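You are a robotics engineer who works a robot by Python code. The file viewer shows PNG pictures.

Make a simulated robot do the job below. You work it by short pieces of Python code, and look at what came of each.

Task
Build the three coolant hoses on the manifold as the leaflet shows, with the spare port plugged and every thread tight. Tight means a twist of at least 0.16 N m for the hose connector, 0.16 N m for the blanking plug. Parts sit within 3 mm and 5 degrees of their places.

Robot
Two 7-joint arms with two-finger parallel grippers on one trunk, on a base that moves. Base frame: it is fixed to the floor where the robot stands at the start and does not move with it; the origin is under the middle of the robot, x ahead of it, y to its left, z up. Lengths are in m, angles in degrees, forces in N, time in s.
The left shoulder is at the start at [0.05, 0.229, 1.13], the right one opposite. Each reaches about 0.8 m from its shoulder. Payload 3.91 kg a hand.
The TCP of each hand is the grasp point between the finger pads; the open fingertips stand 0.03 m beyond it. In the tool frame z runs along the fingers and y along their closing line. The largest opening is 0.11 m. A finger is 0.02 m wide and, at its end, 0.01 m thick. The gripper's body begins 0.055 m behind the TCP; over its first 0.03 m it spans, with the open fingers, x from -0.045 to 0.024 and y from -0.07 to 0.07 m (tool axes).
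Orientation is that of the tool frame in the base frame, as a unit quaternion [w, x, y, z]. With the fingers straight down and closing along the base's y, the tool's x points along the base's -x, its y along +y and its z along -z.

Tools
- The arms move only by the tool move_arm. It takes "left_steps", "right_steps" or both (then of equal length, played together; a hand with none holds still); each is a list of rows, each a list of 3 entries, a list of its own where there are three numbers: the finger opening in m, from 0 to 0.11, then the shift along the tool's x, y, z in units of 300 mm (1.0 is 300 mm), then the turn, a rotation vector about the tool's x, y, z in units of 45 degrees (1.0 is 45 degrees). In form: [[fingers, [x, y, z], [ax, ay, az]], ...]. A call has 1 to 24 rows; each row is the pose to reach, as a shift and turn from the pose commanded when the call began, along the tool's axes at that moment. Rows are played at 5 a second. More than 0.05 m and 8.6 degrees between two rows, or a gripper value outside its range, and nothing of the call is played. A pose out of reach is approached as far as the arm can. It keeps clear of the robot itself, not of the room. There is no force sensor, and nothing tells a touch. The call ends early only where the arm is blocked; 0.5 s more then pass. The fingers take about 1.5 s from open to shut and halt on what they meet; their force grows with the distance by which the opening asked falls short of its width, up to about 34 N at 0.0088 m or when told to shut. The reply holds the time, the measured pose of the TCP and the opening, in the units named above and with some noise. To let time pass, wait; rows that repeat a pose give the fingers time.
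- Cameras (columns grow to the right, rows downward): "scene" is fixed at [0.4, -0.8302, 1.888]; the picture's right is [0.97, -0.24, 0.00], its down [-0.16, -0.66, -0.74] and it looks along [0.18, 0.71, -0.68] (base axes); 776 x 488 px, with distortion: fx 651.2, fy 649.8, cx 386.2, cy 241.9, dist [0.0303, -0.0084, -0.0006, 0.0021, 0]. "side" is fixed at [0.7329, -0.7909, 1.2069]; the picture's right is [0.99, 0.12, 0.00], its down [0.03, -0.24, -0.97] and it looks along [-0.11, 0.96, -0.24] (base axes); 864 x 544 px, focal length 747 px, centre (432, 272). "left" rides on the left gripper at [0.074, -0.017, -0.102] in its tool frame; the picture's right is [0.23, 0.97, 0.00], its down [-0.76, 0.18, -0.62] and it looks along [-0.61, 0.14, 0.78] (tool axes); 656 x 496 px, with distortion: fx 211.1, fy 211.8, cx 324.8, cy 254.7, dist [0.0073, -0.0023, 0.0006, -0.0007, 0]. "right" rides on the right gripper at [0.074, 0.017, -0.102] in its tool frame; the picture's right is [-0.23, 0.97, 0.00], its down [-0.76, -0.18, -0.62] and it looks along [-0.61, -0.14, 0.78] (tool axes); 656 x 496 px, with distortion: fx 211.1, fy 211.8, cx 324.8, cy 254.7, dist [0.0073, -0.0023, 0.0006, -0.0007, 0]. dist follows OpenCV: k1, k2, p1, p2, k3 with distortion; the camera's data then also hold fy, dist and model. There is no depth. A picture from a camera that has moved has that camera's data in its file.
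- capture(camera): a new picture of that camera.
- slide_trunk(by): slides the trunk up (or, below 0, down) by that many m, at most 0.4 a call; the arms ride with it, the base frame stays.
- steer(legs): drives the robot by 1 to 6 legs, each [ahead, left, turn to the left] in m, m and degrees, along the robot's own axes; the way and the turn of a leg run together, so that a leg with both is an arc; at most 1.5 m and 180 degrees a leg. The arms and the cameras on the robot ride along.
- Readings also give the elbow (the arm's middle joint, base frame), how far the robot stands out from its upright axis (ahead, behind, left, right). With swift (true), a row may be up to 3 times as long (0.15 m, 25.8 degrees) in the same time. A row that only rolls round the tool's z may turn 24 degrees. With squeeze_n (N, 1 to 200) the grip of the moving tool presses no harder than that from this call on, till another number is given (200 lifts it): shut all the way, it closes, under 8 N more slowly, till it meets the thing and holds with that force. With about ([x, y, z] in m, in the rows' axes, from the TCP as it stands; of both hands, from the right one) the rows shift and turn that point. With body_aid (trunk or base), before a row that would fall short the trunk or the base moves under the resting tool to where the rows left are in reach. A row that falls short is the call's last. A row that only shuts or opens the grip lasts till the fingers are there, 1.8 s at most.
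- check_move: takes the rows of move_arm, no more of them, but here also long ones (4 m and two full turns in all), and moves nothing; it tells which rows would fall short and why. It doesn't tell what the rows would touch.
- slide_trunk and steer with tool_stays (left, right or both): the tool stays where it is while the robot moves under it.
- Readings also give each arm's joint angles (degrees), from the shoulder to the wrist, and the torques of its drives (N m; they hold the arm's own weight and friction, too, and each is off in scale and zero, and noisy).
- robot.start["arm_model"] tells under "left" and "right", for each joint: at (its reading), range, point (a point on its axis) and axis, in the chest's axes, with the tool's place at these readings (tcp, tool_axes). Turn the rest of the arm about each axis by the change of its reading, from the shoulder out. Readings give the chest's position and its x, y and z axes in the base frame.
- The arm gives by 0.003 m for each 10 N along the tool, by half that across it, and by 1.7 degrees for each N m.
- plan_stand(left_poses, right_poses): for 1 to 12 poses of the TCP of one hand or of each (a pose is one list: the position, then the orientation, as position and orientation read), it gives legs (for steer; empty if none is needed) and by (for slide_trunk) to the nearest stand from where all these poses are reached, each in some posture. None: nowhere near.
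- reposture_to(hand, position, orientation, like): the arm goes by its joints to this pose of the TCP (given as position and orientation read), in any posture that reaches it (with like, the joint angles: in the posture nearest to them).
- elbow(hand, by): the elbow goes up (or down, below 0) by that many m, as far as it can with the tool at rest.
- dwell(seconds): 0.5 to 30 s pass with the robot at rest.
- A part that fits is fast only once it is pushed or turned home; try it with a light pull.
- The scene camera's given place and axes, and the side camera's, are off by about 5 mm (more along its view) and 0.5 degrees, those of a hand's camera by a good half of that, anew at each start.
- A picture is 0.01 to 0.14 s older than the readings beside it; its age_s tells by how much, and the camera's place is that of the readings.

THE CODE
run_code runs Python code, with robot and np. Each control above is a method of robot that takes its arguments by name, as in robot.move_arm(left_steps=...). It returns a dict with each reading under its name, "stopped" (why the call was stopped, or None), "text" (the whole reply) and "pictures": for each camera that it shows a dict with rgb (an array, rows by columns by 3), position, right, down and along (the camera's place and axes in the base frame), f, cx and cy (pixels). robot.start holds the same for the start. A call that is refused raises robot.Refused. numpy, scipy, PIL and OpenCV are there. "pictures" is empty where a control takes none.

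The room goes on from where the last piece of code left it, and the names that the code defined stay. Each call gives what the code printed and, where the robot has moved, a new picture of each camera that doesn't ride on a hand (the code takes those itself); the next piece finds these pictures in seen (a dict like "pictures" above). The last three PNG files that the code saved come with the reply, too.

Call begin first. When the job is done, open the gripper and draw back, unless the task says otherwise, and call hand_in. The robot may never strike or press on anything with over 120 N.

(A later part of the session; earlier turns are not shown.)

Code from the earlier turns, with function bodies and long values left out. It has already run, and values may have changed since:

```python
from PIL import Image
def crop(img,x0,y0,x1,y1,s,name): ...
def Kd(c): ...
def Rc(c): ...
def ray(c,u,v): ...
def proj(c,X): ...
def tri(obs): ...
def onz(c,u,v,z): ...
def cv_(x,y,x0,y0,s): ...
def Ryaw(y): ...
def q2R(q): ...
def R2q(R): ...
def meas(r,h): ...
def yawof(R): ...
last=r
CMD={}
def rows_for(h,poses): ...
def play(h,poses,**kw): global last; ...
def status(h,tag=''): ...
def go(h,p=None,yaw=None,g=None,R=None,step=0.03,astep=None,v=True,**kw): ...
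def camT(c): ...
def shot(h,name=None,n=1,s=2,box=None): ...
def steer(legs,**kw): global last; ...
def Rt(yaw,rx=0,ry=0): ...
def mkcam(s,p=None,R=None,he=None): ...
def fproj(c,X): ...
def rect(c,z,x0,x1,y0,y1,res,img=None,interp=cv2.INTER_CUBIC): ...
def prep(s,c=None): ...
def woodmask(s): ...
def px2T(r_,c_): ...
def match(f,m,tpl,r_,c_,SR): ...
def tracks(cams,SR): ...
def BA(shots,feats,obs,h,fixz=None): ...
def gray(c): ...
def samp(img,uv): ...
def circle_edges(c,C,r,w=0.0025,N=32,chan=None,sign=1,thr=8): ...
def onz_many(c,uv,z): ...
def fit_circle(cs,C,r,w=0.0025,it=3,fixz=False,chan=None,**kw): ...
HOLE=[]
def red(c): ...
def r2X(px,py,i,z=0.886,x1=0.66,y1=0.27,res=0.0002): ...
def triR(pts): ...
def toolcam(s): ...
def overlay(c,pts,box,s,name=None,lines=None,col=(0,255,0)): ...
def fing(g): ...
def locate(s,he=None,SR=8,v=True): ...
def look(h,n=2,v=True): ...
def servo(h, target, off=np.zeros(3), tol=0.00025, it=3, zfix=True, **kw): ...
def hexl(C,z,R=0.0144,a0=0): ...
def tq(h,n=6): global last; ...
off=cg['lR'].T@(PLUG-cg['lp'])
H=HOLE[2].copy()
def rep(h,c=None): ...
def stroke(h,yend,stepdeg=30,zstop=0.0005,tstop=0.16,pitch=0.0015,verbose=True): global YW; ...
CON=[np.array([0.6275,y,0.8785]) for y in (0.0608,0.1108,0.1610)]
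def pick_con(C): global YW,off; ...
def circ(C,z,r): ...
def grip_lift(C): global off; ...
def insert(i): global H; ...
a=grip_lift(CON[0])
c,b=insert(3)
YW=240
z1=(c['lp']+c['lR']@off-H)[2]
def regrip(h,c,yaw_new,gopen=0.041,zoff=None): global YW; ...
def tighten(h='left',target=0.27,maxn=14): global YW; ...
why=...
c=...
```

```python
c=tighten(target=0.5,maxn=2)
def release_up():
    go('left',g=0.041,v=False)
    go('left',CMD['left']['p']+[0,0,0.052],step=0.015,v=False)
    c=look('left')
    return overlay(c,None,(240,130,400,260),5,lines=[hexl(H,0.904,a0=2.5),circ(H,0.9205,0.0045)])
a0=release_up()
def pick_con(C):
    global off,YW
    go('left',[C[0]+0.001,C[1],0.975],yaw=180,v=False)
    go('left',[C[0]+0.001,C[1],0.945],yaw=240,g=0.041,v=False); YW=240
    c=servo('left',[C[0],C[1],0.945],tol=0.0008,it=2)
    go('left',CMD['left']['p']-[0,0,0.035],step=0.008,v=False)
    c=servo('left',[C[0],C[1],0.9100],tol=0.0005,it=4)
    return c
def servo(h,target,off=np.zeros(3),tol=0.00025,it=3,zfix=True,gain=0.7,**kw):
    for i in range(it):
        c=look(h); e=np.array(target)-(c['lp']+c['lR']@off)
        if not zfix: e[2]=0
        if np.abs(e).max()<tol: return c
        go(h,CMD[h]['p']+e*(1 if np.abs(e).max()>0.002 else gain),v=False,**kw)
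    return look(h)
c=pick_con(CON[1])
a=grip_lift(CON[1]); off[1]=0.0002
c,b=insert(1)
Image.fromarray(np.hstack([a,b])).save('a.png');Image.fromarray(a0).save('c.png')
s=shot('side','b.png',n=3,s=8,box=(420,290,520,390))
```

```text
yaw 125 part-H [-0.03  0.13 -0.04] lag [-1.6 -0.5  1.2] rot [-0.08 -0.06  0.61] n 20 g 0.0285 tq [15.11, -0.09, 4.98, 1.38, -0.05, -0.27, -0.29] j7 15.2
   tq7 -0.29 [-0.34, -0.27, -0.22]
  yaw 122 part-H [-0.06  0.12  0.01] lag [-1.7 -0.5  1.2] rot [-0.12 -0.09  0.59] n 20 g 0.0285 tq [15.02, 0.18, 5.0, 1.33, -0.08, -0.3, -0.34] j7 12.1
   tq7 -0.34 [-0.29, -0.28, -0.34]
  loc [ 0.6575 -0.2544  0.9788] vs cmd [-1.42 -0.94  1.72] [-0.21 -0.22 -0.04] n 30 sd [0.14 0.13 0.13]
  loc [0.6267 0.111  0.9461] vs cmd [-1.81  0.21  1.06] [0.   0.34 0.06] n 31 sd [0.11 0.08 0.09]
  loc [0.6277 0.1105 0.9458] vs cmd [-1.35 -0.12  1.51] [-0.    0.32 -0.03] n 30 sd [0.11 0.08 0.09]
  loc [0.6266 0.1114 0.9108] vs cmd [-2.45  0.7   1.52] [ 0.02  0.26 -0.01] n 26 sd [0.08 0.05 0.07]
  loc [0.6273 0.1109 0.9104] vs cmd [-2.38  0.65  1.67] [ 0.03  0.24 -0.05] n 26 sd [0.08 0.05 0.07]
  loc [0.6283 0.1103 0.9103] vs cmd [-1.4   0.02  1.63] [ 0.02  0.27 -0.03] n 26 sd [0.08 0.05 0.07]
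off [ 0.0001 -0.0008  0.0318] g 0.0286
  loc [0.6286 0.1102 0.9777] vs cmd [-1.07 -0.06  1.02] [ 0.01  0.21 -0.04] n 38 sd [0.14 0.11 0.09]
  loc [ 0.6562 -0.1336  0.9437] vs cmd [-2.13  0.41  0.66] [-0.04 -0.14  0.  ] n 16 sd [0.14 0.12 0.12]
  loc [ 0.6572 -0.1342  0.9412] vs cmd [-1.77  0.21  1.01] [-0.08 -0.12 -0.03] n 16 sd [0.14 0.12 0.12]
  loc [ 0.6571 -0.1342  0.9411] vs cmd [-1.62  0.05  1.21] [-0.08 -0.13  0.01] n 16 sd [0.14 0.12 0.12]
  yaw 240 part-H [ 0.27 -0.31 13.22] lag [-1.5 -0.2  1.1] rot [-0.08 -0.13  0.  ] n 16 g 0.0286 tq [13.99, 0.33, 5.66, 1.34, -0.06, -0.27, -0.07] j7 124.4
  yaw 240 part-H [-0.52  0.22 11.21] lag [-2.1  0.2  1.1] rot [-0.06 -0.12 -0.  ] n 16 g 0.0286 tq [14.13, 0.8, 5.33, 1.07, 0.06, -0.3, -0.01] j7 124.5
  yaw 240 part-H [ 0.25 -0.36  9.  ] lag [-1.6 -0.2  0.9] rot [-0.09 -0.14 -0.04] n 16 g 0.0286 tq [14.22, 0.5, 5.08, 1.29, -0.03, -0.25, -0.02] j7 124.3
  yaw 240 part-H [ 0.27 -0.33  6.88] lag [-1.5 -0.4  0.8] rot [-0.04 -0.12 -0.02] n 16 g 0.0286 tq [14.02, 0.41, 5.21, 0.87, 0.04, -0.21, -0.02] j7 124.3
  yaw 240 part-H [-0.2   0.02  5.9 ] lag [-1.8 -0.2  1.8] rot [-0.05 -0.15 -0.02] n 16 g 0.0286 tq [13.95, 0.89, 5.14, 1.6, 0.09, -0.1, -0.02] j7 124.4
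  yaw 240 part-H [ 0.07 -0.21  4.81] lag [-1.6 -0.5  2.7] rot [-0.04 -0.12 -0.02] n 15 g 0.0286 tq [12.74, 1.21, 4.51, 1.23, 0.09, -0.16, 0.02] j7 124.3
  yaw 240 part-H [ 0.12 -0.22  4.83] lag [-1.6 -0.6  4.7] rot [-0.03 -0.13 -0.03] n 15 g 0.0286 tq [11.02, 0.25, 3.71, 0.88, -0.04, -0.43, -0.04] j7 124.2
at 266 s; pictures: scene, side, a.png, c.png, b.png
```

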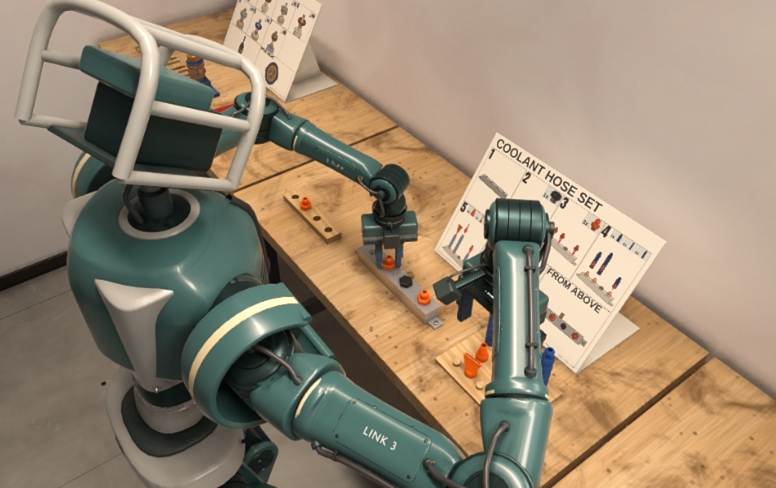

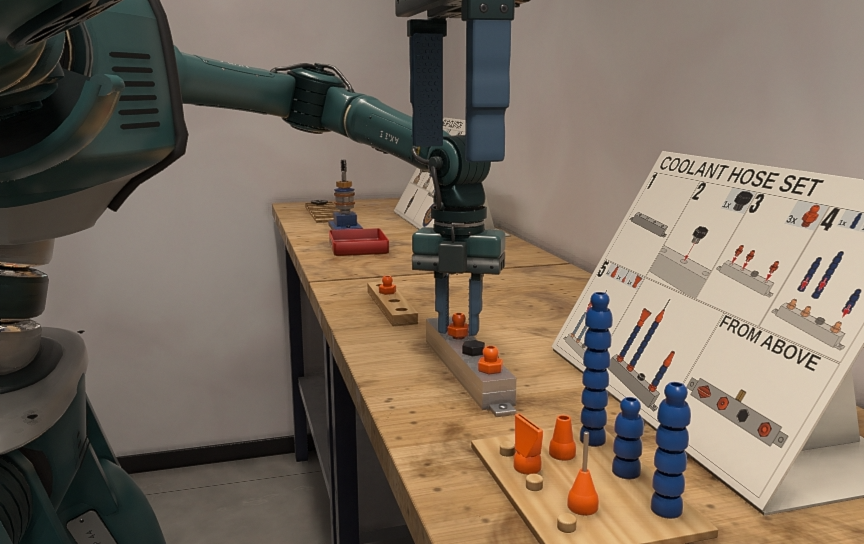

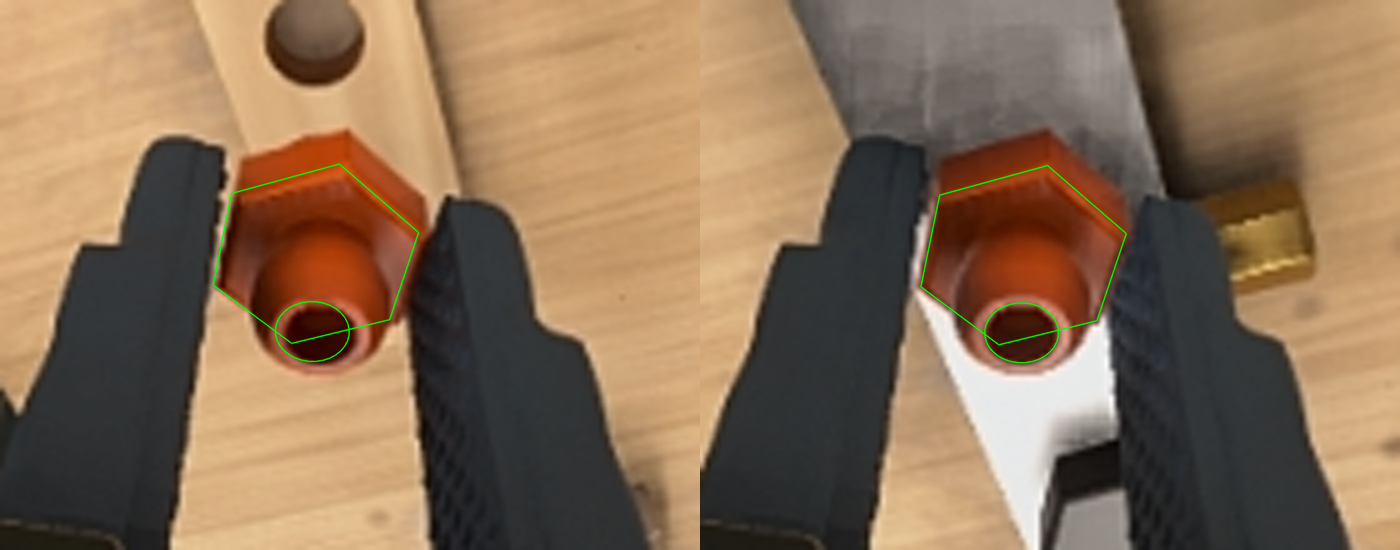

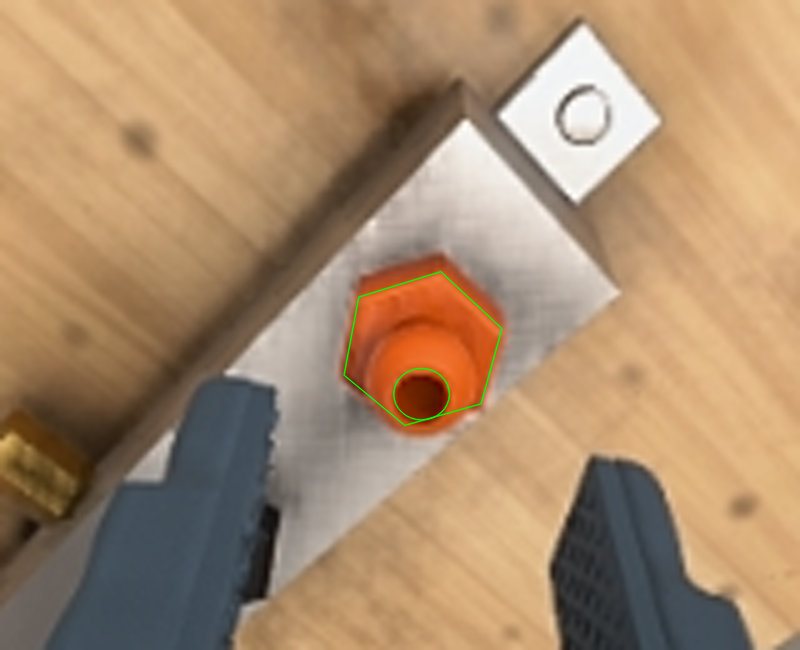

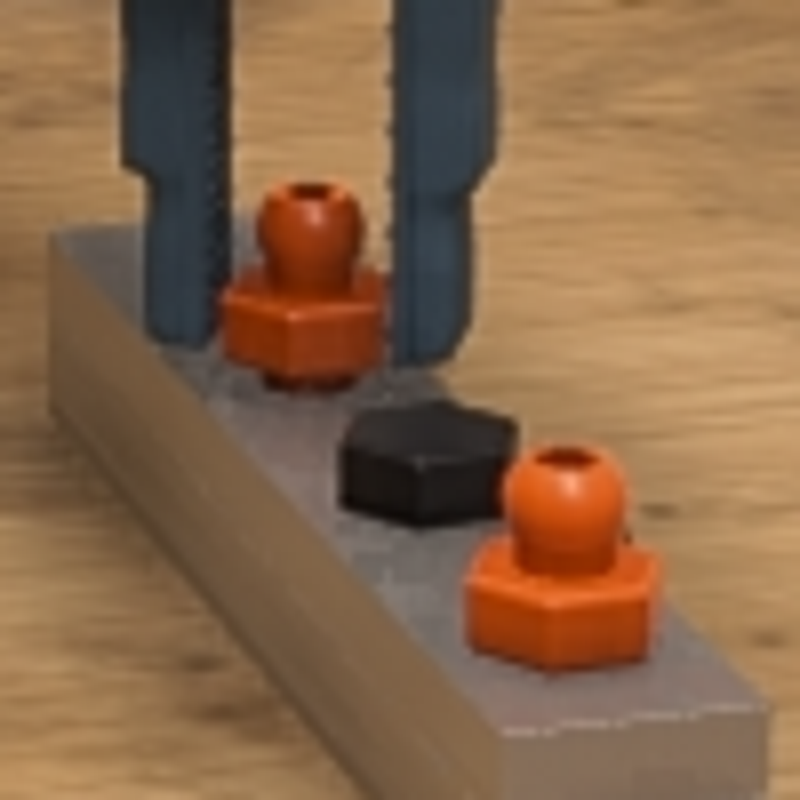

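```python
def screw_all():
    global YW
    YW=240
    c,why=stroke('left',0,stepdeg=60,tstop=0.17); print(why)
    z1=(c['lp']+c['lR']@off-H)[2]
    if why!='end' or z1>0.0043: print('not caught?'); return c
    for k in range(3):
        c=regrip('left',c,240,zoff=0.0318)
        go('left',CMD['left']['p']-[0,0,0.0004],v=False)
        c,why=stroke('left',0,stepdeg=60,zstop=-1,tstop=0.17); print(why)
        if why!='end': return c
    c=regrip('left',c,240,zoff=0.032)
    c,why=stroke('left',180,stepdeg=30,zstop=-1,tstop=0.15); print(why)
    if why=='end':
        c,why=stroke('left',60,stepdeg=8,zstop=-1,tstop=0.15); print(why)
    if why=='torque': c=tighten(target=0.27)
    return c
go('left',CMD['left']['p']+[0,0,0.0018],v=False)
c=screw_all()
s=shot('side','b.png',n=3,s=8,box=(420,290,520,390))
```

```text
yaw 180 part-H [-0.14 -0.02  4.51] lag [-1.6 -0.1  2.9] rot [-0.22  0.1   0.14] n 28 g 0.0286 tq [13.61, 1.41, 3.8, 0.9, -0.31, -0.11, -0.07] j7 64.1
  yaw 120 part-H [-0.08  0.2   4.2 ] lag [-1.2  0.   2.8] rot [0.02 0.23 0.04] n 26 g 0.0286 tq [13.4, 0.43, 4.32, 0.93, 0.02, -0.19, -0.07] j7 4.1
  yaw 60 part-H [-0.04  0.25  4.14] lag [-1.2 -0.2  3. ] rot [ 0.21 -0.06  0.  ] n 15 g 0.0286 tq [12.98, 0.31, 3.65, 0.67, -0.07, -0.34, -0.07] j7 -55.8
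  yaw 360 part-H [0.17 0.15 3.8 ] lag [-1.1 -0.5  2.9] rot [ 0.17 -0.1  -0.04] n 40 g 0.0286 tq [13.42, 0.84, 4.23, 0.9, 0.02, -0.1, -0.12] j7 -115.4
end
regrip off [0.0002 0.0001 0.0314] g 0.0285
  yaw 180 part-H [-0.05  0.07  3.46] lag [-1.8 -0.1  1.8] rot [-0.02 -0.08 -0.07] n 27 g 0.0285 tq [14.42, 1.06, 5.34, 1.31, 0.11, -0.23, -0.07] j7 64.2
  yaw 120 part-H [0.08 0.17 3.18] lag [-1.4  0.2  1.8] rot [-0.05  0.04  0.19] n 25 g 0.0285 tq [14.13, 0.11, 4.5, 1.04, 0.16, -0.33, -0.05] j7 4.3
  yaw 60 part-H [0.01 0.1  3.17] lag [-1.4 -0.1  2. ] rot [ 0.08 -0.07  0.17] n 16 g 0.0285 tq [13.76, -0.96, 5.39, 1.89, 0.55, -0.4, -0.04] j7 -55.4
  yaw 360 part-H [ 0.07 -0.    2.82] lag [-1.3 -0.3  1.9] rot [ 0.06 -0.15  0.15] n 40 g 0.0285 tq [13.43, -0.29, 5.04, 1.65, 0.76, -0.01, -0.03] j7 -115.2
end
regrip off [0.0004 0.0001 0.0323] g 0.0286
  yaw 180 part-H [-0.06  0.06  2.42] lag [-1.9 -0.2  3.2] rot [ 0.09 -0.01  0.02] n 27 g 0.0286 tq [12.82, 0.46, 4.07, 1.41, -0.01, -0.64, -0.05] j7 64.2
  yaw 120 part-H [0.04 0.19 2.14] lag [-1.5  0.1  3.2] rot [ 0.15  0.01 -0.23] n 25 g 0.0286 tq [12.53, -1.26, 4.14, 1.26, 0.12, -0.89, -0.13] j7 4.3
  yaw 60 part-H [0.05 0.15 2.06] lag [-1.3 -0.   3.3] rot [ 0.07 -0.27 -0.18] n 14 g 0.0286 tq [12.37, -0.4, 4.41, 1.79, 0.55, -0.19, -0.11] j7 -55.4
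  yaw 360 part-H [0.13 0.03 1.74] lag [-1.1 -0.5  3.3] rot [-0.03 -0.22 -0.14] n 40 g 0.0286 tq [12.54, -0.58, 4.85, 1.5, 0.36, -0.45, -0.09] j7 -115.5
end
regrip off [0.0003 0.0002 0.0323] g 0.0285
  yaw 180 part-H [-0.13  0.    1.32] lag [-2.  -0.2  2.3] rot [ 0.1  -0.06  0.03] n 27 g 0.0285 tq [15.38, 1.07, 5.64, 0.86, -0.34, -0.76, -0.06] j7 64.2
  yaw 120 part-H [-0.02  0.24  1.01] lag [-1.6  0.3  2.2] rot [-0.   -0.01  0.09] n 25 g 0.0285 tq [15.26, 0.58, 5.74, 0.66, -0.2, -0.65, -0.07] j7 4.5
  yaw 60 part-H [0.04 0.25 0.88] lag [-1.2  0.1  2.3] rot [-0.03 -0.09 -0.15] n 15 g 0.0285 tq [13.6, 1.27, 5.05, 1.09, -0.17, -0.38, 0.0] j7 -55.7
  yaw 360 part-H [0.16 0.06 0.63] lag [-1.1 -0.4  2.3] rot [ 0.01 -0.07 -0.1 ] n 40 g 0.0285 tq [13.59, -0.48, 5.42, 1.93, 0.46, -0.36, -0.04] j7 -115.5
end
regrip off [0.0005 0.0001 0.0323] g 0.0286
  yaw 210 part-H [0.02 0.04 0.34] lag [-1.9 -0.6  2.3] rot [0.02 0.06 0.07] n 31 g 0.0286 tq [14.78, 1.02, 5.45, 1.53, 0.06, -0.39, -0.04] j7 94.3
  yaw 180 part-H [-0.1   0.04  0.2 ] lag [-2.1 -0.3  2.3] rot [ 0.08 -0.04  0.22] n 27 g 0.0286 tq [15.25, -0.19, 6.07, 0.6, -0.15, -0.56, -0.04] j7 64.4
end
  yaw 172 part-H [-0.02  0.1   0.19] lag [-1.9 -0.2  2.3] rot [0.06 0.07 0.19] n 23 g 0.0286 tq [14.97, -0.17, 5.32, 0.89, -0.21, -0.75, -0.06] j7 56.4
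  yaw 164 part-H [0.08 0.21 0.25] lag [-1.8 -0.   2.4] rot [ 0.04  0.12 -0.1 ] n 22 g 0.0286 tq [15.52, 1.04, 5.6, 0.23, -0.43, -0.69, -0.04] j7 48.0
  yaw 156 part-H [0.03 0.15 0.15] lag [-1.8 -0.   2.4] rot [0.08 0.12 0.11] n 25 g 0.0286 tq [15.44, 0.04, 5.73, 0.91, -0.17, -0.7, -0.05] j7 40.3
  yaw 148 part-H [-0.05  0.17  0.1 ] lag [-1.8  0.1  2.3] rot [0.07 0.08 0.09] n 22 g 0.0286 tq [15.77, 1.29, 6.01, 0.45, -0.48, -0.65, -0.07] j7 32.3
  yaw 140 part-H [-0.01  0.19  0.05] lag [-1.7  0.1  2.3] rot [0.09 0.06 0.23] n 23 g 0.0286 tq [15.39, -0.15, 5.91, 0.99, -0.16, -0.63, -0.18] j7 24.5
torque
  yaw 137 part-H [0.01 0.2  0.03] lag [-1.7  0.1  2.3] rot [0.11 0.06 0.36] n 22 g 0.0286 tq [15.19, -0.29, 6.06, 0.58, -0.23, -0.62, -0.17] j7 21.8
   tq7 -0.17 [-0.15, -0.16, -0.17]
  yaw 134 part-H [0.05 0.21 0.05] lag [-1.6  0.1  2.3] rot [0.21 0.09 0.35] n 22 g 0.0286 tq [15.27, 0.03, 5.71, 0.75, -0.3, -0.62, -0.23] j7 18.9
   tq7 -0.23 [-0.19, -0.12, -0.15]
  yaw 131 part-H [-0.03  0.24  0.  ] lag [-1.8  0.1  2.3] rot [ 0.24 -0.02  0.7 ] n 19 g 0.0286 tq [15.34, 0.04, 5.64, 0.99, -0.36, -0.62, -0.23] j7 16.1
   tq7 -0.23 [-0.23, -0.19, -0.15]
  yaw 128 part-H [ 0.07  0.22 -0.02] lag [-1.6  0.1  2.3] rot [ 0.23 -0.01  0.25] n 20 g 0.0286 tq [15.22, 0.17, 5.91, 0.72, -0.23, -0.67, -0.3] j7 12.8
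   tq7 -0.3 [-0.22, -0.25, -0.27]
  yaw 125 part-H [ 0.01  0.21 -0.06] lag [-1.6  0.1  2.2] rot [0.2  0.01 0.46] n 23 g 0.0286 tq [15.23, 0.59, 5.92, 0.82, -0.23, -0.79, -0.32] j7 9.9
   tq7 -0.32 [-0.29, -0.27, -0.22]
  yaw 122 part-H [ 0.06  0.2  -0.04] lag [-1.6  0.1  2.2] rot [0.31 0.   0.86] n 23 g 0.0286 tq [16.05, 0.39, 6.13, 1.43, -0.39, -0.61, -0.34] j7 7.4
   tq7 -0.34 [-0.2, -0.24, -0.26]
  yaw 119 part-H [ 0.08  0.21 -0.07] lag [-1.5  0.1  2.2] rot [0.29 0.05 0.58] n 25 g 0.0286 tq [15.95, 0.46, 6.41, 0.65, -0.18, -0.69, -0.35] j7 4.1
   tq7 -0.35 [-0.35, -0.26, -0.25]
at 336 s; pictures: scene, side, b.png
```

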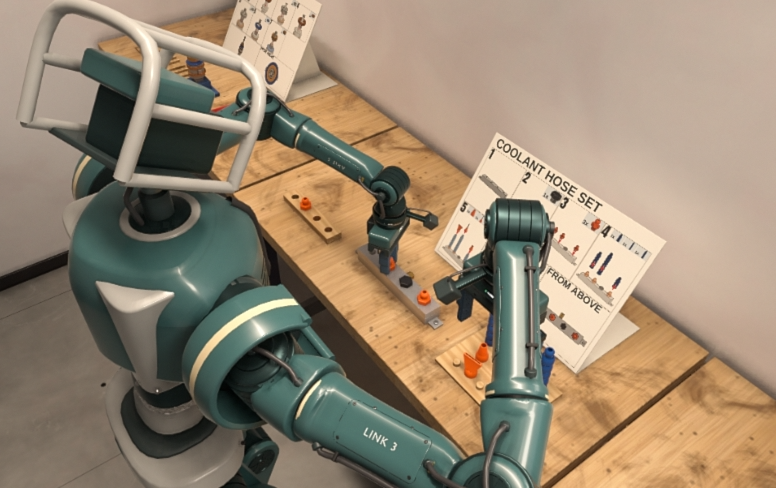

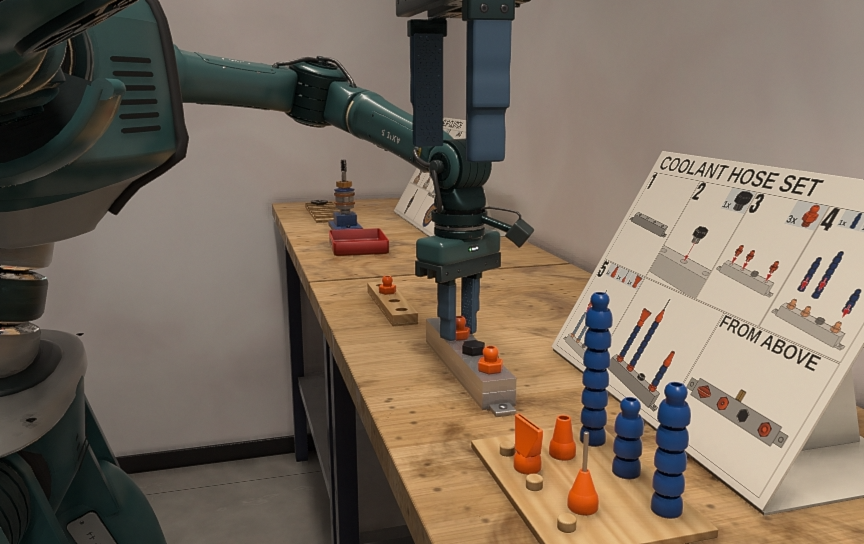

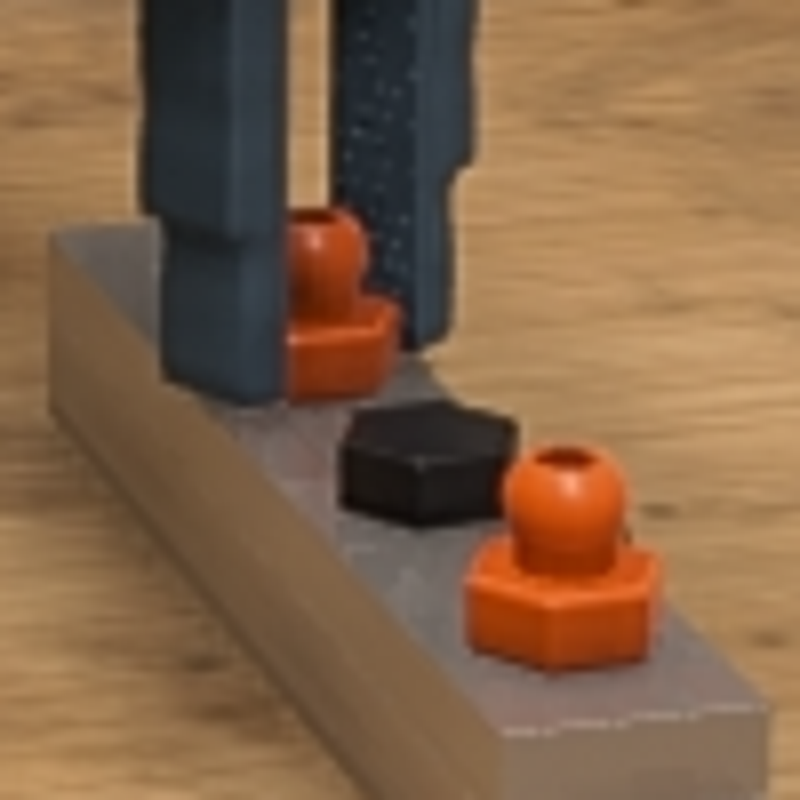

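```python
go('left',CMD['left']['p']+[0,0,0.0005],v=False)
a0=release_up()
c=look('left'); d=c['lp']-c['cp']; print('drift',d)
CMD['left']['p']=CMD['left']['p']+np.array([0,0,d[2]-0.0005])
c=pick_con(CON[2])
a=grip_lift(CON[2]); off[1]=0.0002
c,b=insert(0)
Image.fromarray(np.hstack([a,b])).save('a.png');Image.fromarray(a0).save('c.png')
s=shot('side','b.png',n=3,s=8,box=(410,280,510,380))
```

```text
loc [ 0.6574 -0.1331  0.9787] vs cmd [-1.22  0.44  2.22] [-0.   -0.35 -0.03] n 38 sd [0.14 0.12 0.07]
  loc [ 0.6573 -0.1331  0.9787] vs cmd [-1.24  0.45  2.21] [-0.01 -0.35 -0.03] n 38 sd [0.14 0.12 0.07]
drift [-0.0012  0.0005  0.0022]
  loc [0.6279 0.16   0.9458] vs cmd [-0.6  -1.03  0.84] [-0.1   0.06 -0.01] n 40 sd [0.11 0.1  0.09]
  loc [0.6272 0.1606 0.9458] vs cmd [-1.06 -1.14  1.35] [-0.06  0.1  -0.16] n 40 sd [0.11 0.1  0.09]
  loc [0.6275 0.1616 0.91  ] vs cmd [-0.72 -0.1   0.55] [-0.16  0.15 -0.23] n 33 sd [0.08 0.06 0.09]
  loc [0.6275 0.1616 0.9102] vs cmd [-0.76  0.26  0.78] [-0.15  0.13 -0.23] n 33 sd [0.08 0.06 0.09]
  loc [0.6269 0.1606 0.9104] vs cmd [-1.34 -0.31  1.12] [-0.15  0.09 -0.23] n 32 sd [0.08 0.06 0.09]
  loc [0.628  0.1607 0.9103] vs cmd [-0.66 -0.52  1.3 ] [-0.13  0.12 -0.22] n 32 sd [0.08 0.06 0.09]
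  loc [0.6261 0.1605 0.9103] vs cmd [-2.19 -0.9   1.53] [-0.15  0.08 -0.22] n 33 sd [0.08 0.06 0.09]
  loc [0.6263 0.1609 0.9101] vs cmd [-2.02 -0.48  1.33] [-0.04  0.02 -0.23] n 33 sd [0.08 0.06 0.08]
off [0.0007 0.001  0.0316] g 0.0285
  loc [0.6258 0.1607 0.977 ] vs cmd [-2.56 -0.7   0.17] [ 0.   -0.03 -0.21] n 43 sd [0.15 0.15 0.11]
  loc [ 0.658  -0.0741  0.9436] vs cmd [-0.4  -0.19  0.63] [-0.01  0.15 -0.21] n 20 sd [0.13 0.11 0.09]
  loc [ 0.6563 -0.0746  0.9412] vs cmd [-0.88 -0.39  1.26] [ 0.    0.05 -0.18] n 21 sd [0.13 0.1  0.08]
  loc [ 0.6562 -0.0746  0.9411] vs cmd [-1.26 -0.52  1.59] [-0.01  0.05 -0.18] n 20 sd [0.13 0.1  0.09]
  loc [ 0.6562 -0.0745  0.9402] vs cmd [-1.65 -0.58  1.02] [-0.04  0.06 -0.19] n 20 sd [0.13 0.1  0.09]
  yaw 240 part-H [-0.02  0.27 12.93] lag [-1.4 -0.2  1.4] rot [-0.03  0.06 -0.17] n 19 g 0.0285 tq [13.86, 0.69, 5.34, 1.21, -0.04, -0.23, 0.09] j7 119.1
  yaw 240 part-H [ 0.72 -0.68 10.75] lag [-0.6 -1.1  1.2] rot [-0.04  0.1  -0.23] n 19 g 0.0285 tq [13.21, 1.41, 4.84, 1.35, -0.07, -0.26, 0.04] j7 119.1
  yaw 240 part-H [-0.24  0.17  8.33] lag [-1.2 -0.5  0.8] rot [-0.04  0.08 -0.2 ] n 19 g 0.0285 tq [13.38, 1.7, 5.47, 1.76, 0.02, -0.27, 0.05] j7 119.2
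  yaw 240 part-H [ 0.42 -0.05  6.14] lag [-0.7 -0.8  0.6] rot [ 0.17  0.12 -0.19] n 18 g 0.0285 tq [13.41, 1.04, 5.91, 1.56, 0.04, -0.51, -0.07] j7 119.1
  yaw 240 part-H [0.28 0.36 4.88] lag [-0.7 -0.3  1.3] rot [ 0.03  0.01 -0.16] n 19 g 0.0285 tq [12.37, 1.44, 5.18, 1.46, 0.15, -0.21, -0.08] j7 119.1
  yaw 240 part-H [0.3  0.38 4.87] lag [-0.5 -0.1  3.3] rot [ 0.02  0.01 -0.16] n 19 g 0.0285 tq [9.73, 0.3, 3.61, 1.89, 0.42, -0.44, 0.06] j7 119.1
at 358 s; pictures: scene, side, a.png, c.png, b.png
```

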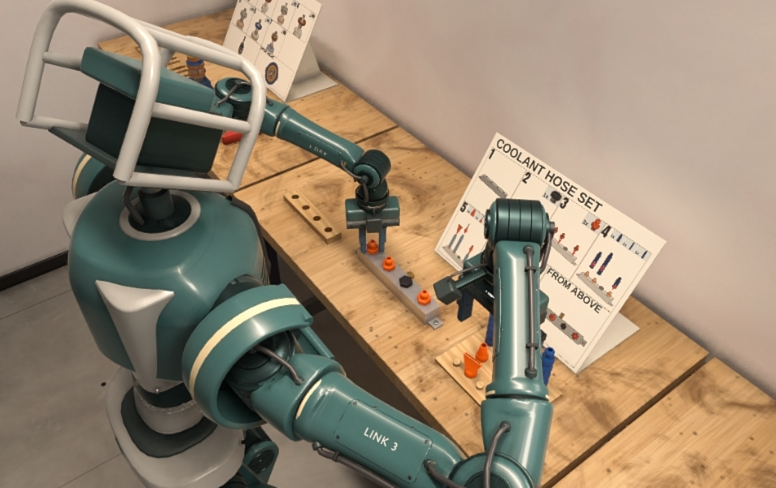

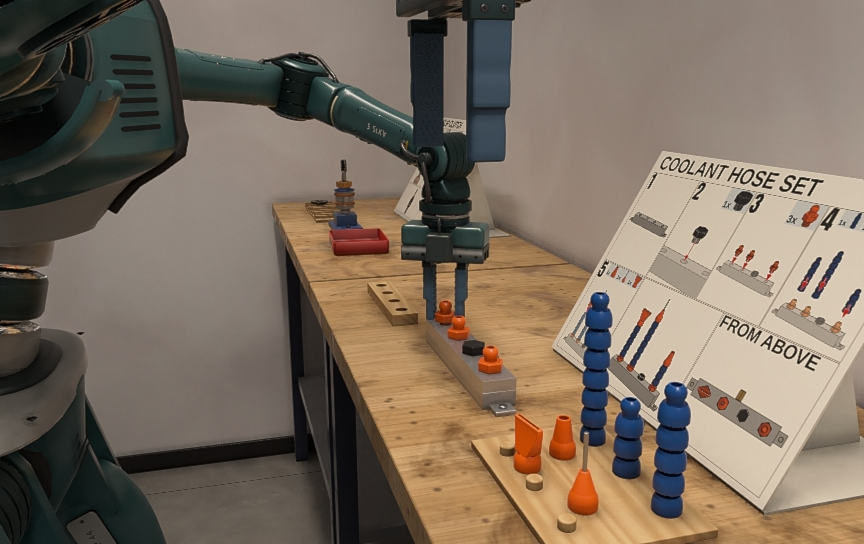

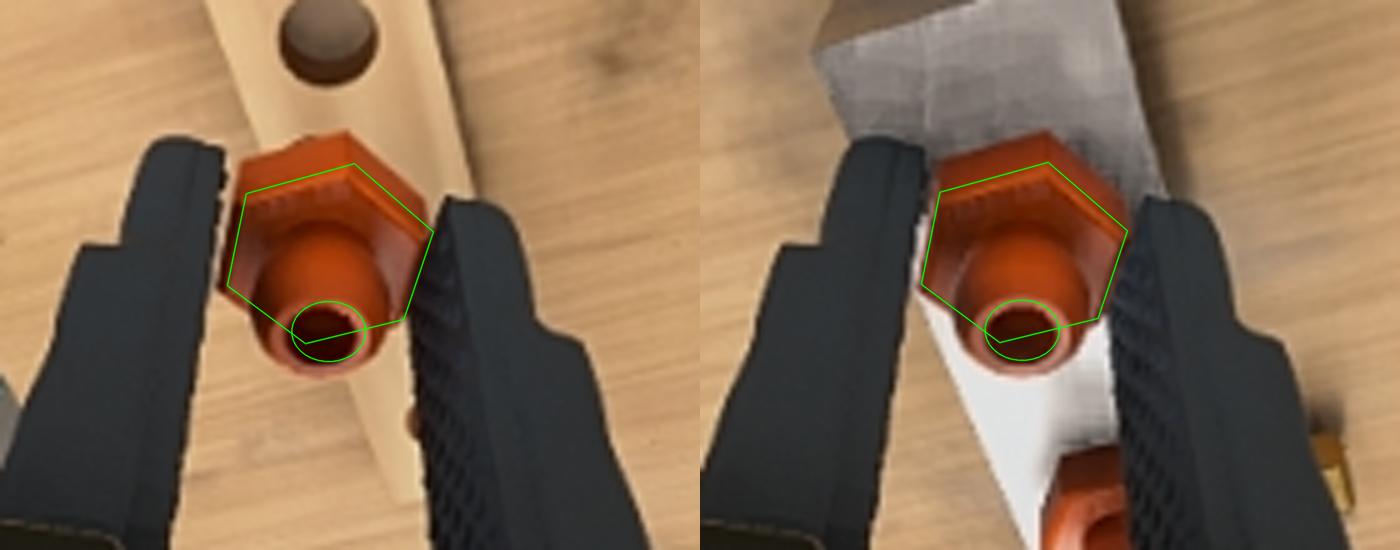

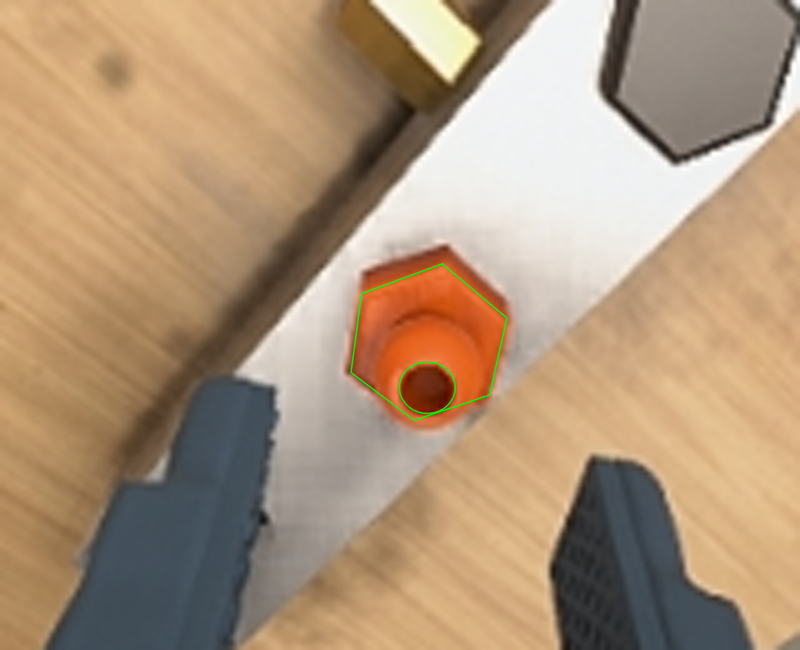

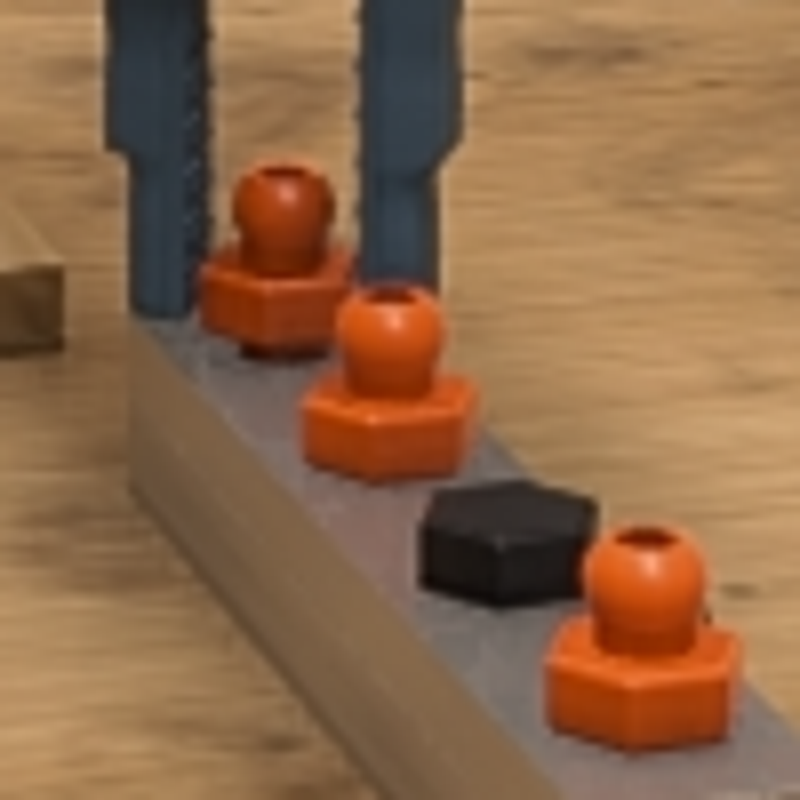

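```python
off[:2]=[0.0002,0.0002]
go('left',CMD['left']['p']+[0.0002,0,0.0005],v=False)
c=screw_all()
s=shot('side','b.png',n=3,s=8,box=(410,280,510,380))
```

```text
yaw 180 part-H [ 0.02 -0.07  4.55] lag [-0.8  0.1  2.7] rot [ 0.12 -0.11  0.01] n 27 g 0.0285 tq [11.99, 0.3, 4.57, 2.02, 0.51, -0.64, -0.05] j7 59.3
  yaw 120 part-H [-0.01  0.01  4.18] lag [-0.5  0.3  2.6] rot [-0.04 -0.13  0.05] n 27 g 0.0285 tq [11.2, 0.08, 4.34, 1.62, 0.5, -0.57, -0.12] j7 -0.6
  yaw 60 part-H [-0.03  0.12  3.97] lag [-0.3  0.3  2.7] rot [-0.17 -0.12  0.51] n 18 g 0.0285 tq [11.57, -0.43, 4.02, 1.86, 0.55, -0.42, -0.02] j7 -60.5
  yaw 360 part-H [-0.05  0.07  3.81] lag [-0.4 -0.1  2.7] rot [-0.03  0.02  0.16] n 53 g 0.0285 tq [11.32, -0.4, 4.04, 1.54, 0.46, -0.45, -0.11] j7 -120.8
end
regrip off [0.0003 0.     0.0315] g 0.0285
  yaw 180 part-H [-0.07  0.12  3.41] lag [-1.3 -0.5  1.6] rot [ 0.04  0.   -0.36] n 26 g 0.0285 tq [12.78, 1.09, 4.22, 1.21, 0.07, -0.24, -0.07] j7 58.5
  yaw 120 part-H [0.09 0.17 3.1 ] lag [-0.9 -0.2  1.6] rot [ 0.05  0.04 -0.  ] n 26 g 0.0285 tq [12.54, 0.71, 4.22, 1.34, 0.13, -0.2, -0.02] j7 -1.1
  yaw 60 part-H [0.27 0.08 2.86] lag [-0.5 -0.3  1.6] rot [-0.04 -0.04 -0.24] n 18 g 0.0285 tq [11.71, 0.55, 3.85, 0.76, 0.07, -0.35, -0.02] j7 -61.3
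  yaw 360 part-H [ 0.03 -0.08  2.69] lag [-0.6 -0.8  1.6] rot [-0.03 -0.15 -0.26] n 52 g 0.0285 tq [12.32, 1.45, 3.59, 1.62, 0.25, 0.21, -0.05] j7 -120.9
end
regrip off [0.     0.0001 0.0319] g 0.0284
  yaw 180 part-H [0.01 0.04 2.35] lag [-1.3  0.1  1.1] rot [ 0.09  0.08 -0.29] n 26 g 0.0284 tq [13.67, -0.54, 5.66, 1.38, 0.05, -1.04, -0.07] j7 58.8
  yaw 120 part-H [0.03 0.03 2.03] lag [-1.2  0.   1.1] rot [ 0.12  0.   -0.18] n 27 g 0.0284 tq [13.48, -0.2, 5.02, 1.82, 0.34, -0.67, -0.06] j7 -1.0
  yaw 60 part-H [ 0.09 -0.06  1.88] lag [-1.2 -0.2  1.2] rot [ 0.2  -0.13  0.11] n 18 g 0.0284 tq [14.21, 0.18, 6.37, 0.91, 0.05, -0.73, -0.04] j7 -60.6
  yaw 360 part-H [-0.08 -0.01  1.68] lag [-1.4 -0.1  1.2] rot [ 0.04 -0.13  0.02] n 52 g 0.0284 tq [13.17, 0.64, 5.65, 1.01, 0.1, -0.43, -0.03] j7 -120.6
end
regrip off [-0.0004  0.0001  0.0325] g 0.0282
  yaw 180 part-H [-0.02  0.06  1.31] lag [-1.   0.1  1.6] rot [ 0.12 -0.11 -0.08] n 26 g 0.0282 tq [12.61, -0.18, 5.17, 2.5, 0.73, -0.69, -0.02] j7 59.1
  yaw 120 part-H [0.03 0.1  0.94] lag [-1.1 -0.2  1.5] rot [-0.07 -0.12 -0.15] n 27 g 0.0282 tq [13.07, 0.61, 4.6, 1.34, 0.14, -0.44, -0.05] j7 -1.1
  yaw 60 part-H [0.13 0.09 0.71] lag [-1.3 -0.2  1.5] rot [-0.2  -0.04 -0.4 ] n 17 g 0.0282 tq [12.57, 0.47, 4.44, 1.17, 0.14, -0.3, -0.07] j7 -61.1
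  yaw 360 part-H [-0.02 -0.04  0.59] lag [-1.6 -0.1  1.7] rot [0.02 0.15 0.35] n 51 g 0.0282 tq [13.97, -0.55, 6.15, 1.69, 0.27, -0.85, -0.07] j7 -120.8
end
regrip off [0.     0.0001 0.0325] g 0.0284
  yaw 210 part-H [ 0.03 -0.03  0.35] lag [-1.1 -0.1  1.5] rot [ 0.06 -0.13 -0.05] n 27 g 0.0284 tq [13.63, 0.54, 5.5, 2.44, 0.42, -0.61, -0.08] j7 89.1
  yaw 180 part-H [0.06 0.08 0.26] lag [-1.1  0.1  1.5] rot [-0.04 -0.12 -0.03] n 26 g 0.0284 tq [13.39, 0.91, 5.64, 0.83, 0.16, -0.36, -0.09] j7 59.2
end
  yaw 172 part-H [0.08 0.01 0.27] lag [-1.   0.1  1.6] rot [-0.06 -0.04  0.12] n 20 g 0.0284 tq [14.12, 0.95, 5.45, 1.21, 0.12, -0.24, -0.08] j7 51.2
  yaw 164 part-H [0.02 0.06 0.15] lag [-1.1  0.1  1.5] rot [-0.11 -0.11  0.21] n 26 g 0.0284 tq [13.75, 0.98, 5.18, 1.0, 0.05, -0.23, -0.1] j7 43.2
  yaw 156 part-H [0.04 0.01 0.07] lag [-1.   0.1  1.4] rot [-0.11 -0.07  0.26] n 34 g 0.0284 tq [14.12, 0.9, 5.36, 1.04, 0.11, -0.25, -0.09] j7 35.3
  yaw 148 part-H [ 0.02 -0.01  0.04] lag [-1.   0.1  1.4] rot [-0.13 -0.08  0.08] n 36 g 0.0284 tq [13.84, 0.78, 5.19, 1.01, 0.07, -0.25, -0.07] j7 27.2
  yaw 140 part-H [-0.12  0.01 -0.01] lag [-1.2  0.1  1.4] rot [-0.19 -0.16  0.35] n 32 g 0.0284 tq [14.02, 0.68, 4.87, 1.32, 0.0, -0.27, -0.17] j7 19.4
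torque
  yaw 137 part-H [-0.07  0.03 -0.03] lag [-1.1  0.1  1.4] rot [-0.16 -0.08  0.43] n 31 g 0.0284 tq [13.9, 0.77, 5.59, 0.86, -0.06, -0.21, -0.24] j7 16.5
   tq7 -0.24 [-0.15, -0.14, -0.16]
  yaw 134 part-H [ 0.01  0.06 -0.05] lag [-1.   0.1  1.4] rot [-0.15 -0.01  0.54] n 29 g 0.0284 tq [13.83, 0.77, 5.42, 1.27, -0.04, -0.22, -0.23] j7 13.5
   tq7 -0.23 [-0.24, -0.18, -0.17]
  yaw 131 part-H [ 0.02  0.06 -0.06] lag [-1.   0.1  1.4] rot [-0.15  0.01  0.61] n 28 g 0.0284 tq [14.01, 0.55, 5.46, 1.16, -0.06, -0.29, -0.29] j7 10.6
   tq7 -0.29 [-0.23, -0.16, -0.16]
  yaw 128 part-H [-0.01  0.04 -0.07] lag [-1.   0.1  1.4] rot [-0.15 -0.01  0.52] n 27 g 0.0284 tq [14.06, 0.77, 4.97, 1.07, -0.11, -0.22, -0.26] j7 7.6
   tq7 -0.26 [-0.27, -0.22, -0.26]
  yaw 125 part-H [ 0.03  0.06 -0.09] lag [-1.   0.1  1.3] rot [-0.17 -0.01  0.54] n 27 g 0.0284 tq [13.74, 0.87, 5.63, 1.18, -0.12, -0.24, -0.34] j7 4.6
   tq7 -0.34 [-0.23, -0.27, -0.27]
  yaw 122 part-H [ 0.09  0.07 -0.11] lag [-0.9  0.1  1.3] rot [-0.18  0.01  0.77] n 24 g 0.0284 tq [13.69, 0.56, 5.65, 0.93, -0.08, -0.19, -0.33] j7 1.8
   tq7 -0.33 [-0.27, -0.24, -0.28]
  yaw 119 part-H [ 0.05  0.05 -0.12] lag [-1.   0.1  1.3] rot [-0.2  -0.03  0.66] n 26 g 0.0284 tq [14.14, 0.29, 5.5, 1.17, -0.08, -0.25, -0.32] j7 -1.3
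   tq7 -0.32 [-0.28, -0.31, -0.32]
at 424 s; pictures: scene, side, b.png
```

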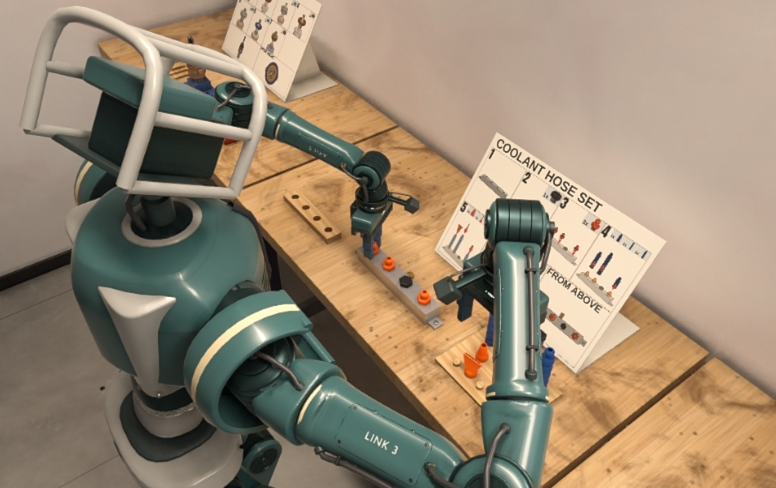

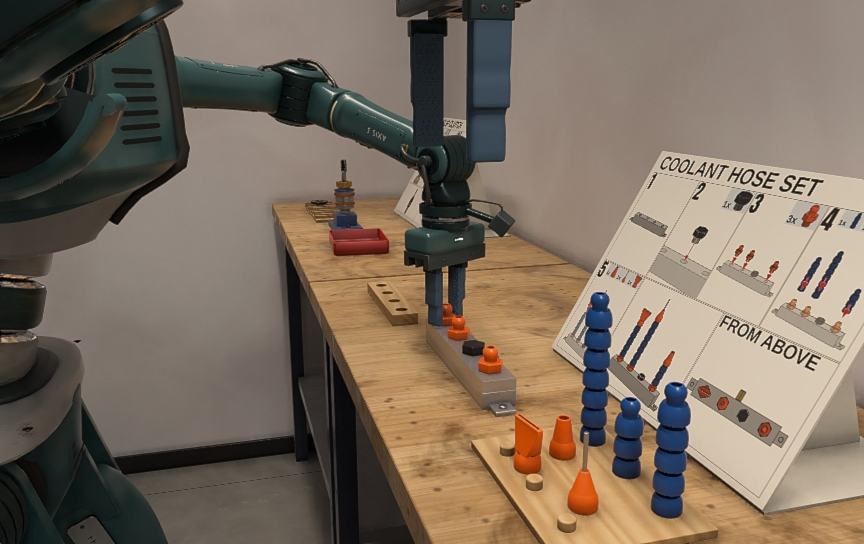

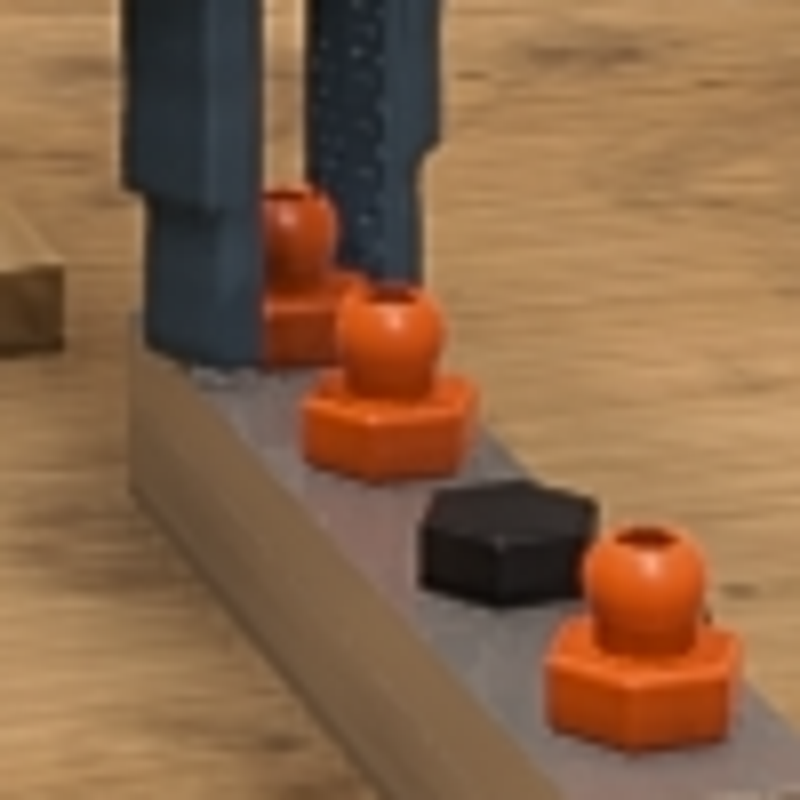

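```python
a0=release_up(); Image.fromarray(a0).save('c.png')
print(last['text'])
go('left',[0.60,0.05,1.10],yaw=60); go('left',[0.56,0.12,1.12],yaw=20,g=0.11)
steer([[0.01,0.11,0.4]])
print(last['text'])
```

```text
loc [ 0.6574 -0.0731  0.9792] vs cmd [-0.88  0.77  2.15] [-0.18 -0.03  0.14] n 40 sd [0.13 0.09 0.07]
t: 425.6
left_position: [0.6365, 0.1819, 0.9803]
left_orientation: [0.001, 0.944, -0.33, 0.002]
left_opening: 0.0414
left_joint angles: [90.5, 37.2, -101.3, 96.1, -90.7, 78.8, -1.7]
left_joint torques: [13.87, 0.38, 5.34, 0.36, 0.14, -0.18, -0.05]
left_elbow: [0.389, 0.3448, 1.2268]
right_position: [0.6899, -0.3195, 1.1972]
right_orientation: [0.0, -0.191, 0.982, 0.0]
right_opening: 0.1099
right_joint angles: [105.9, 74.1, -75.4, 118.8, 109.4, -113.6, 49.3]
right_joint torques: [8.57, -2.73, 5.98, -1.08, -0.1, -0.01, 0.03]
right_elbow: [0.5845, -0.5702, 1.2629]
left joints allow a turn about the tool's z of: [170.0, -170.0]
trunk travel left (down, up): [-0.445, 0.058]
robot x, y, heading: [0.2546, -0.1426, 21.9]
stands out: [0.554, 0.295, 0.467, 0.587]
chest position: [0.2516, -0.1431, 1.2301]
chest axes: [[0.9272, 0.3747, 0.0002], [-0.3747, 0.9272, 0.0], [-0.0002, -0.0001, 1.0]]
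 l cmd [0.6  0.05 1.1 ] yaw 60.0 err mm [-0.3 -0.4  1.4] rot [-0.18 -0.18 -0.  ] open 0.0414 j [102.3, 62.2, -93.2, 111.1, -81.9, 94.8, -70.7] tq [10.31, -0.88, 4.97, -0.23, 0.05, -0.17, -0.01]
 l cmd [0.56 0.12 1.12] yaw 20.0 err mm [-2.3  0.5  1.7] rot [-0.35 -0.22 -0.1 ] open 0.1099 j [102.9, 76.3, -88.7, 115.6, -81.0, 100.8, -119.7] tq [7.53, -1.81, 5.19, -0.44, 0.0, -0.15, 0.02]
[0.2148, -0.0401, 22.4] [0.5665 0.2349 1.1219] 20.40875472979621 [ 0.5288 -0.4436  1.1977] 0.18505141138380968
t: 431.1
left_position: [0.435, 0.4323, 1.1219]
left_orientation: [0.0, -0.364, 0.931, -0.001]
left_opening: 0.1099
left_joint angles: [102.9, 76.2, -88.7, 115.4, -81.0, 100.9, -119.5]
left_joint torques: [8.29, -1.06, 5.32, 0.14, 0.08, -0.22, -0.09]
left_elbow: [0.1483, 0.5026, 1.2484]
right_position: [0.6576, -0.2098, 1.1977]
right_orientation: [0.0, -0.195, 0.981, 0.0]
right_opening: 0.1099
right_joint angles: [105.9, 74.1, -75.4, 118.8, 109.4, -113.6, 49.3]
right_joint torques: [8.45, -2.23, 6.11, -0.93, -0.1, -0.05, 0.03]
right_elbow: [0.5583, -0.4656, 1.2639]
trunk travel left (down, up): [-0.449, 0.054]
robot x, y, heading: [0.2148, -0.0401, 22.4]
stands out: [0.426, 0.295, 0.588, 0.587]
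chest position: [0.2186, -0.0372, 1.2291]
chest axes: [[0.9241, 0.3822, 0.0001], [-0.3822, 0.9241, -0.0003], [-0.0002, 0.0003, 1.0]]
at 431 s; pictures: scene, side, c.png
```

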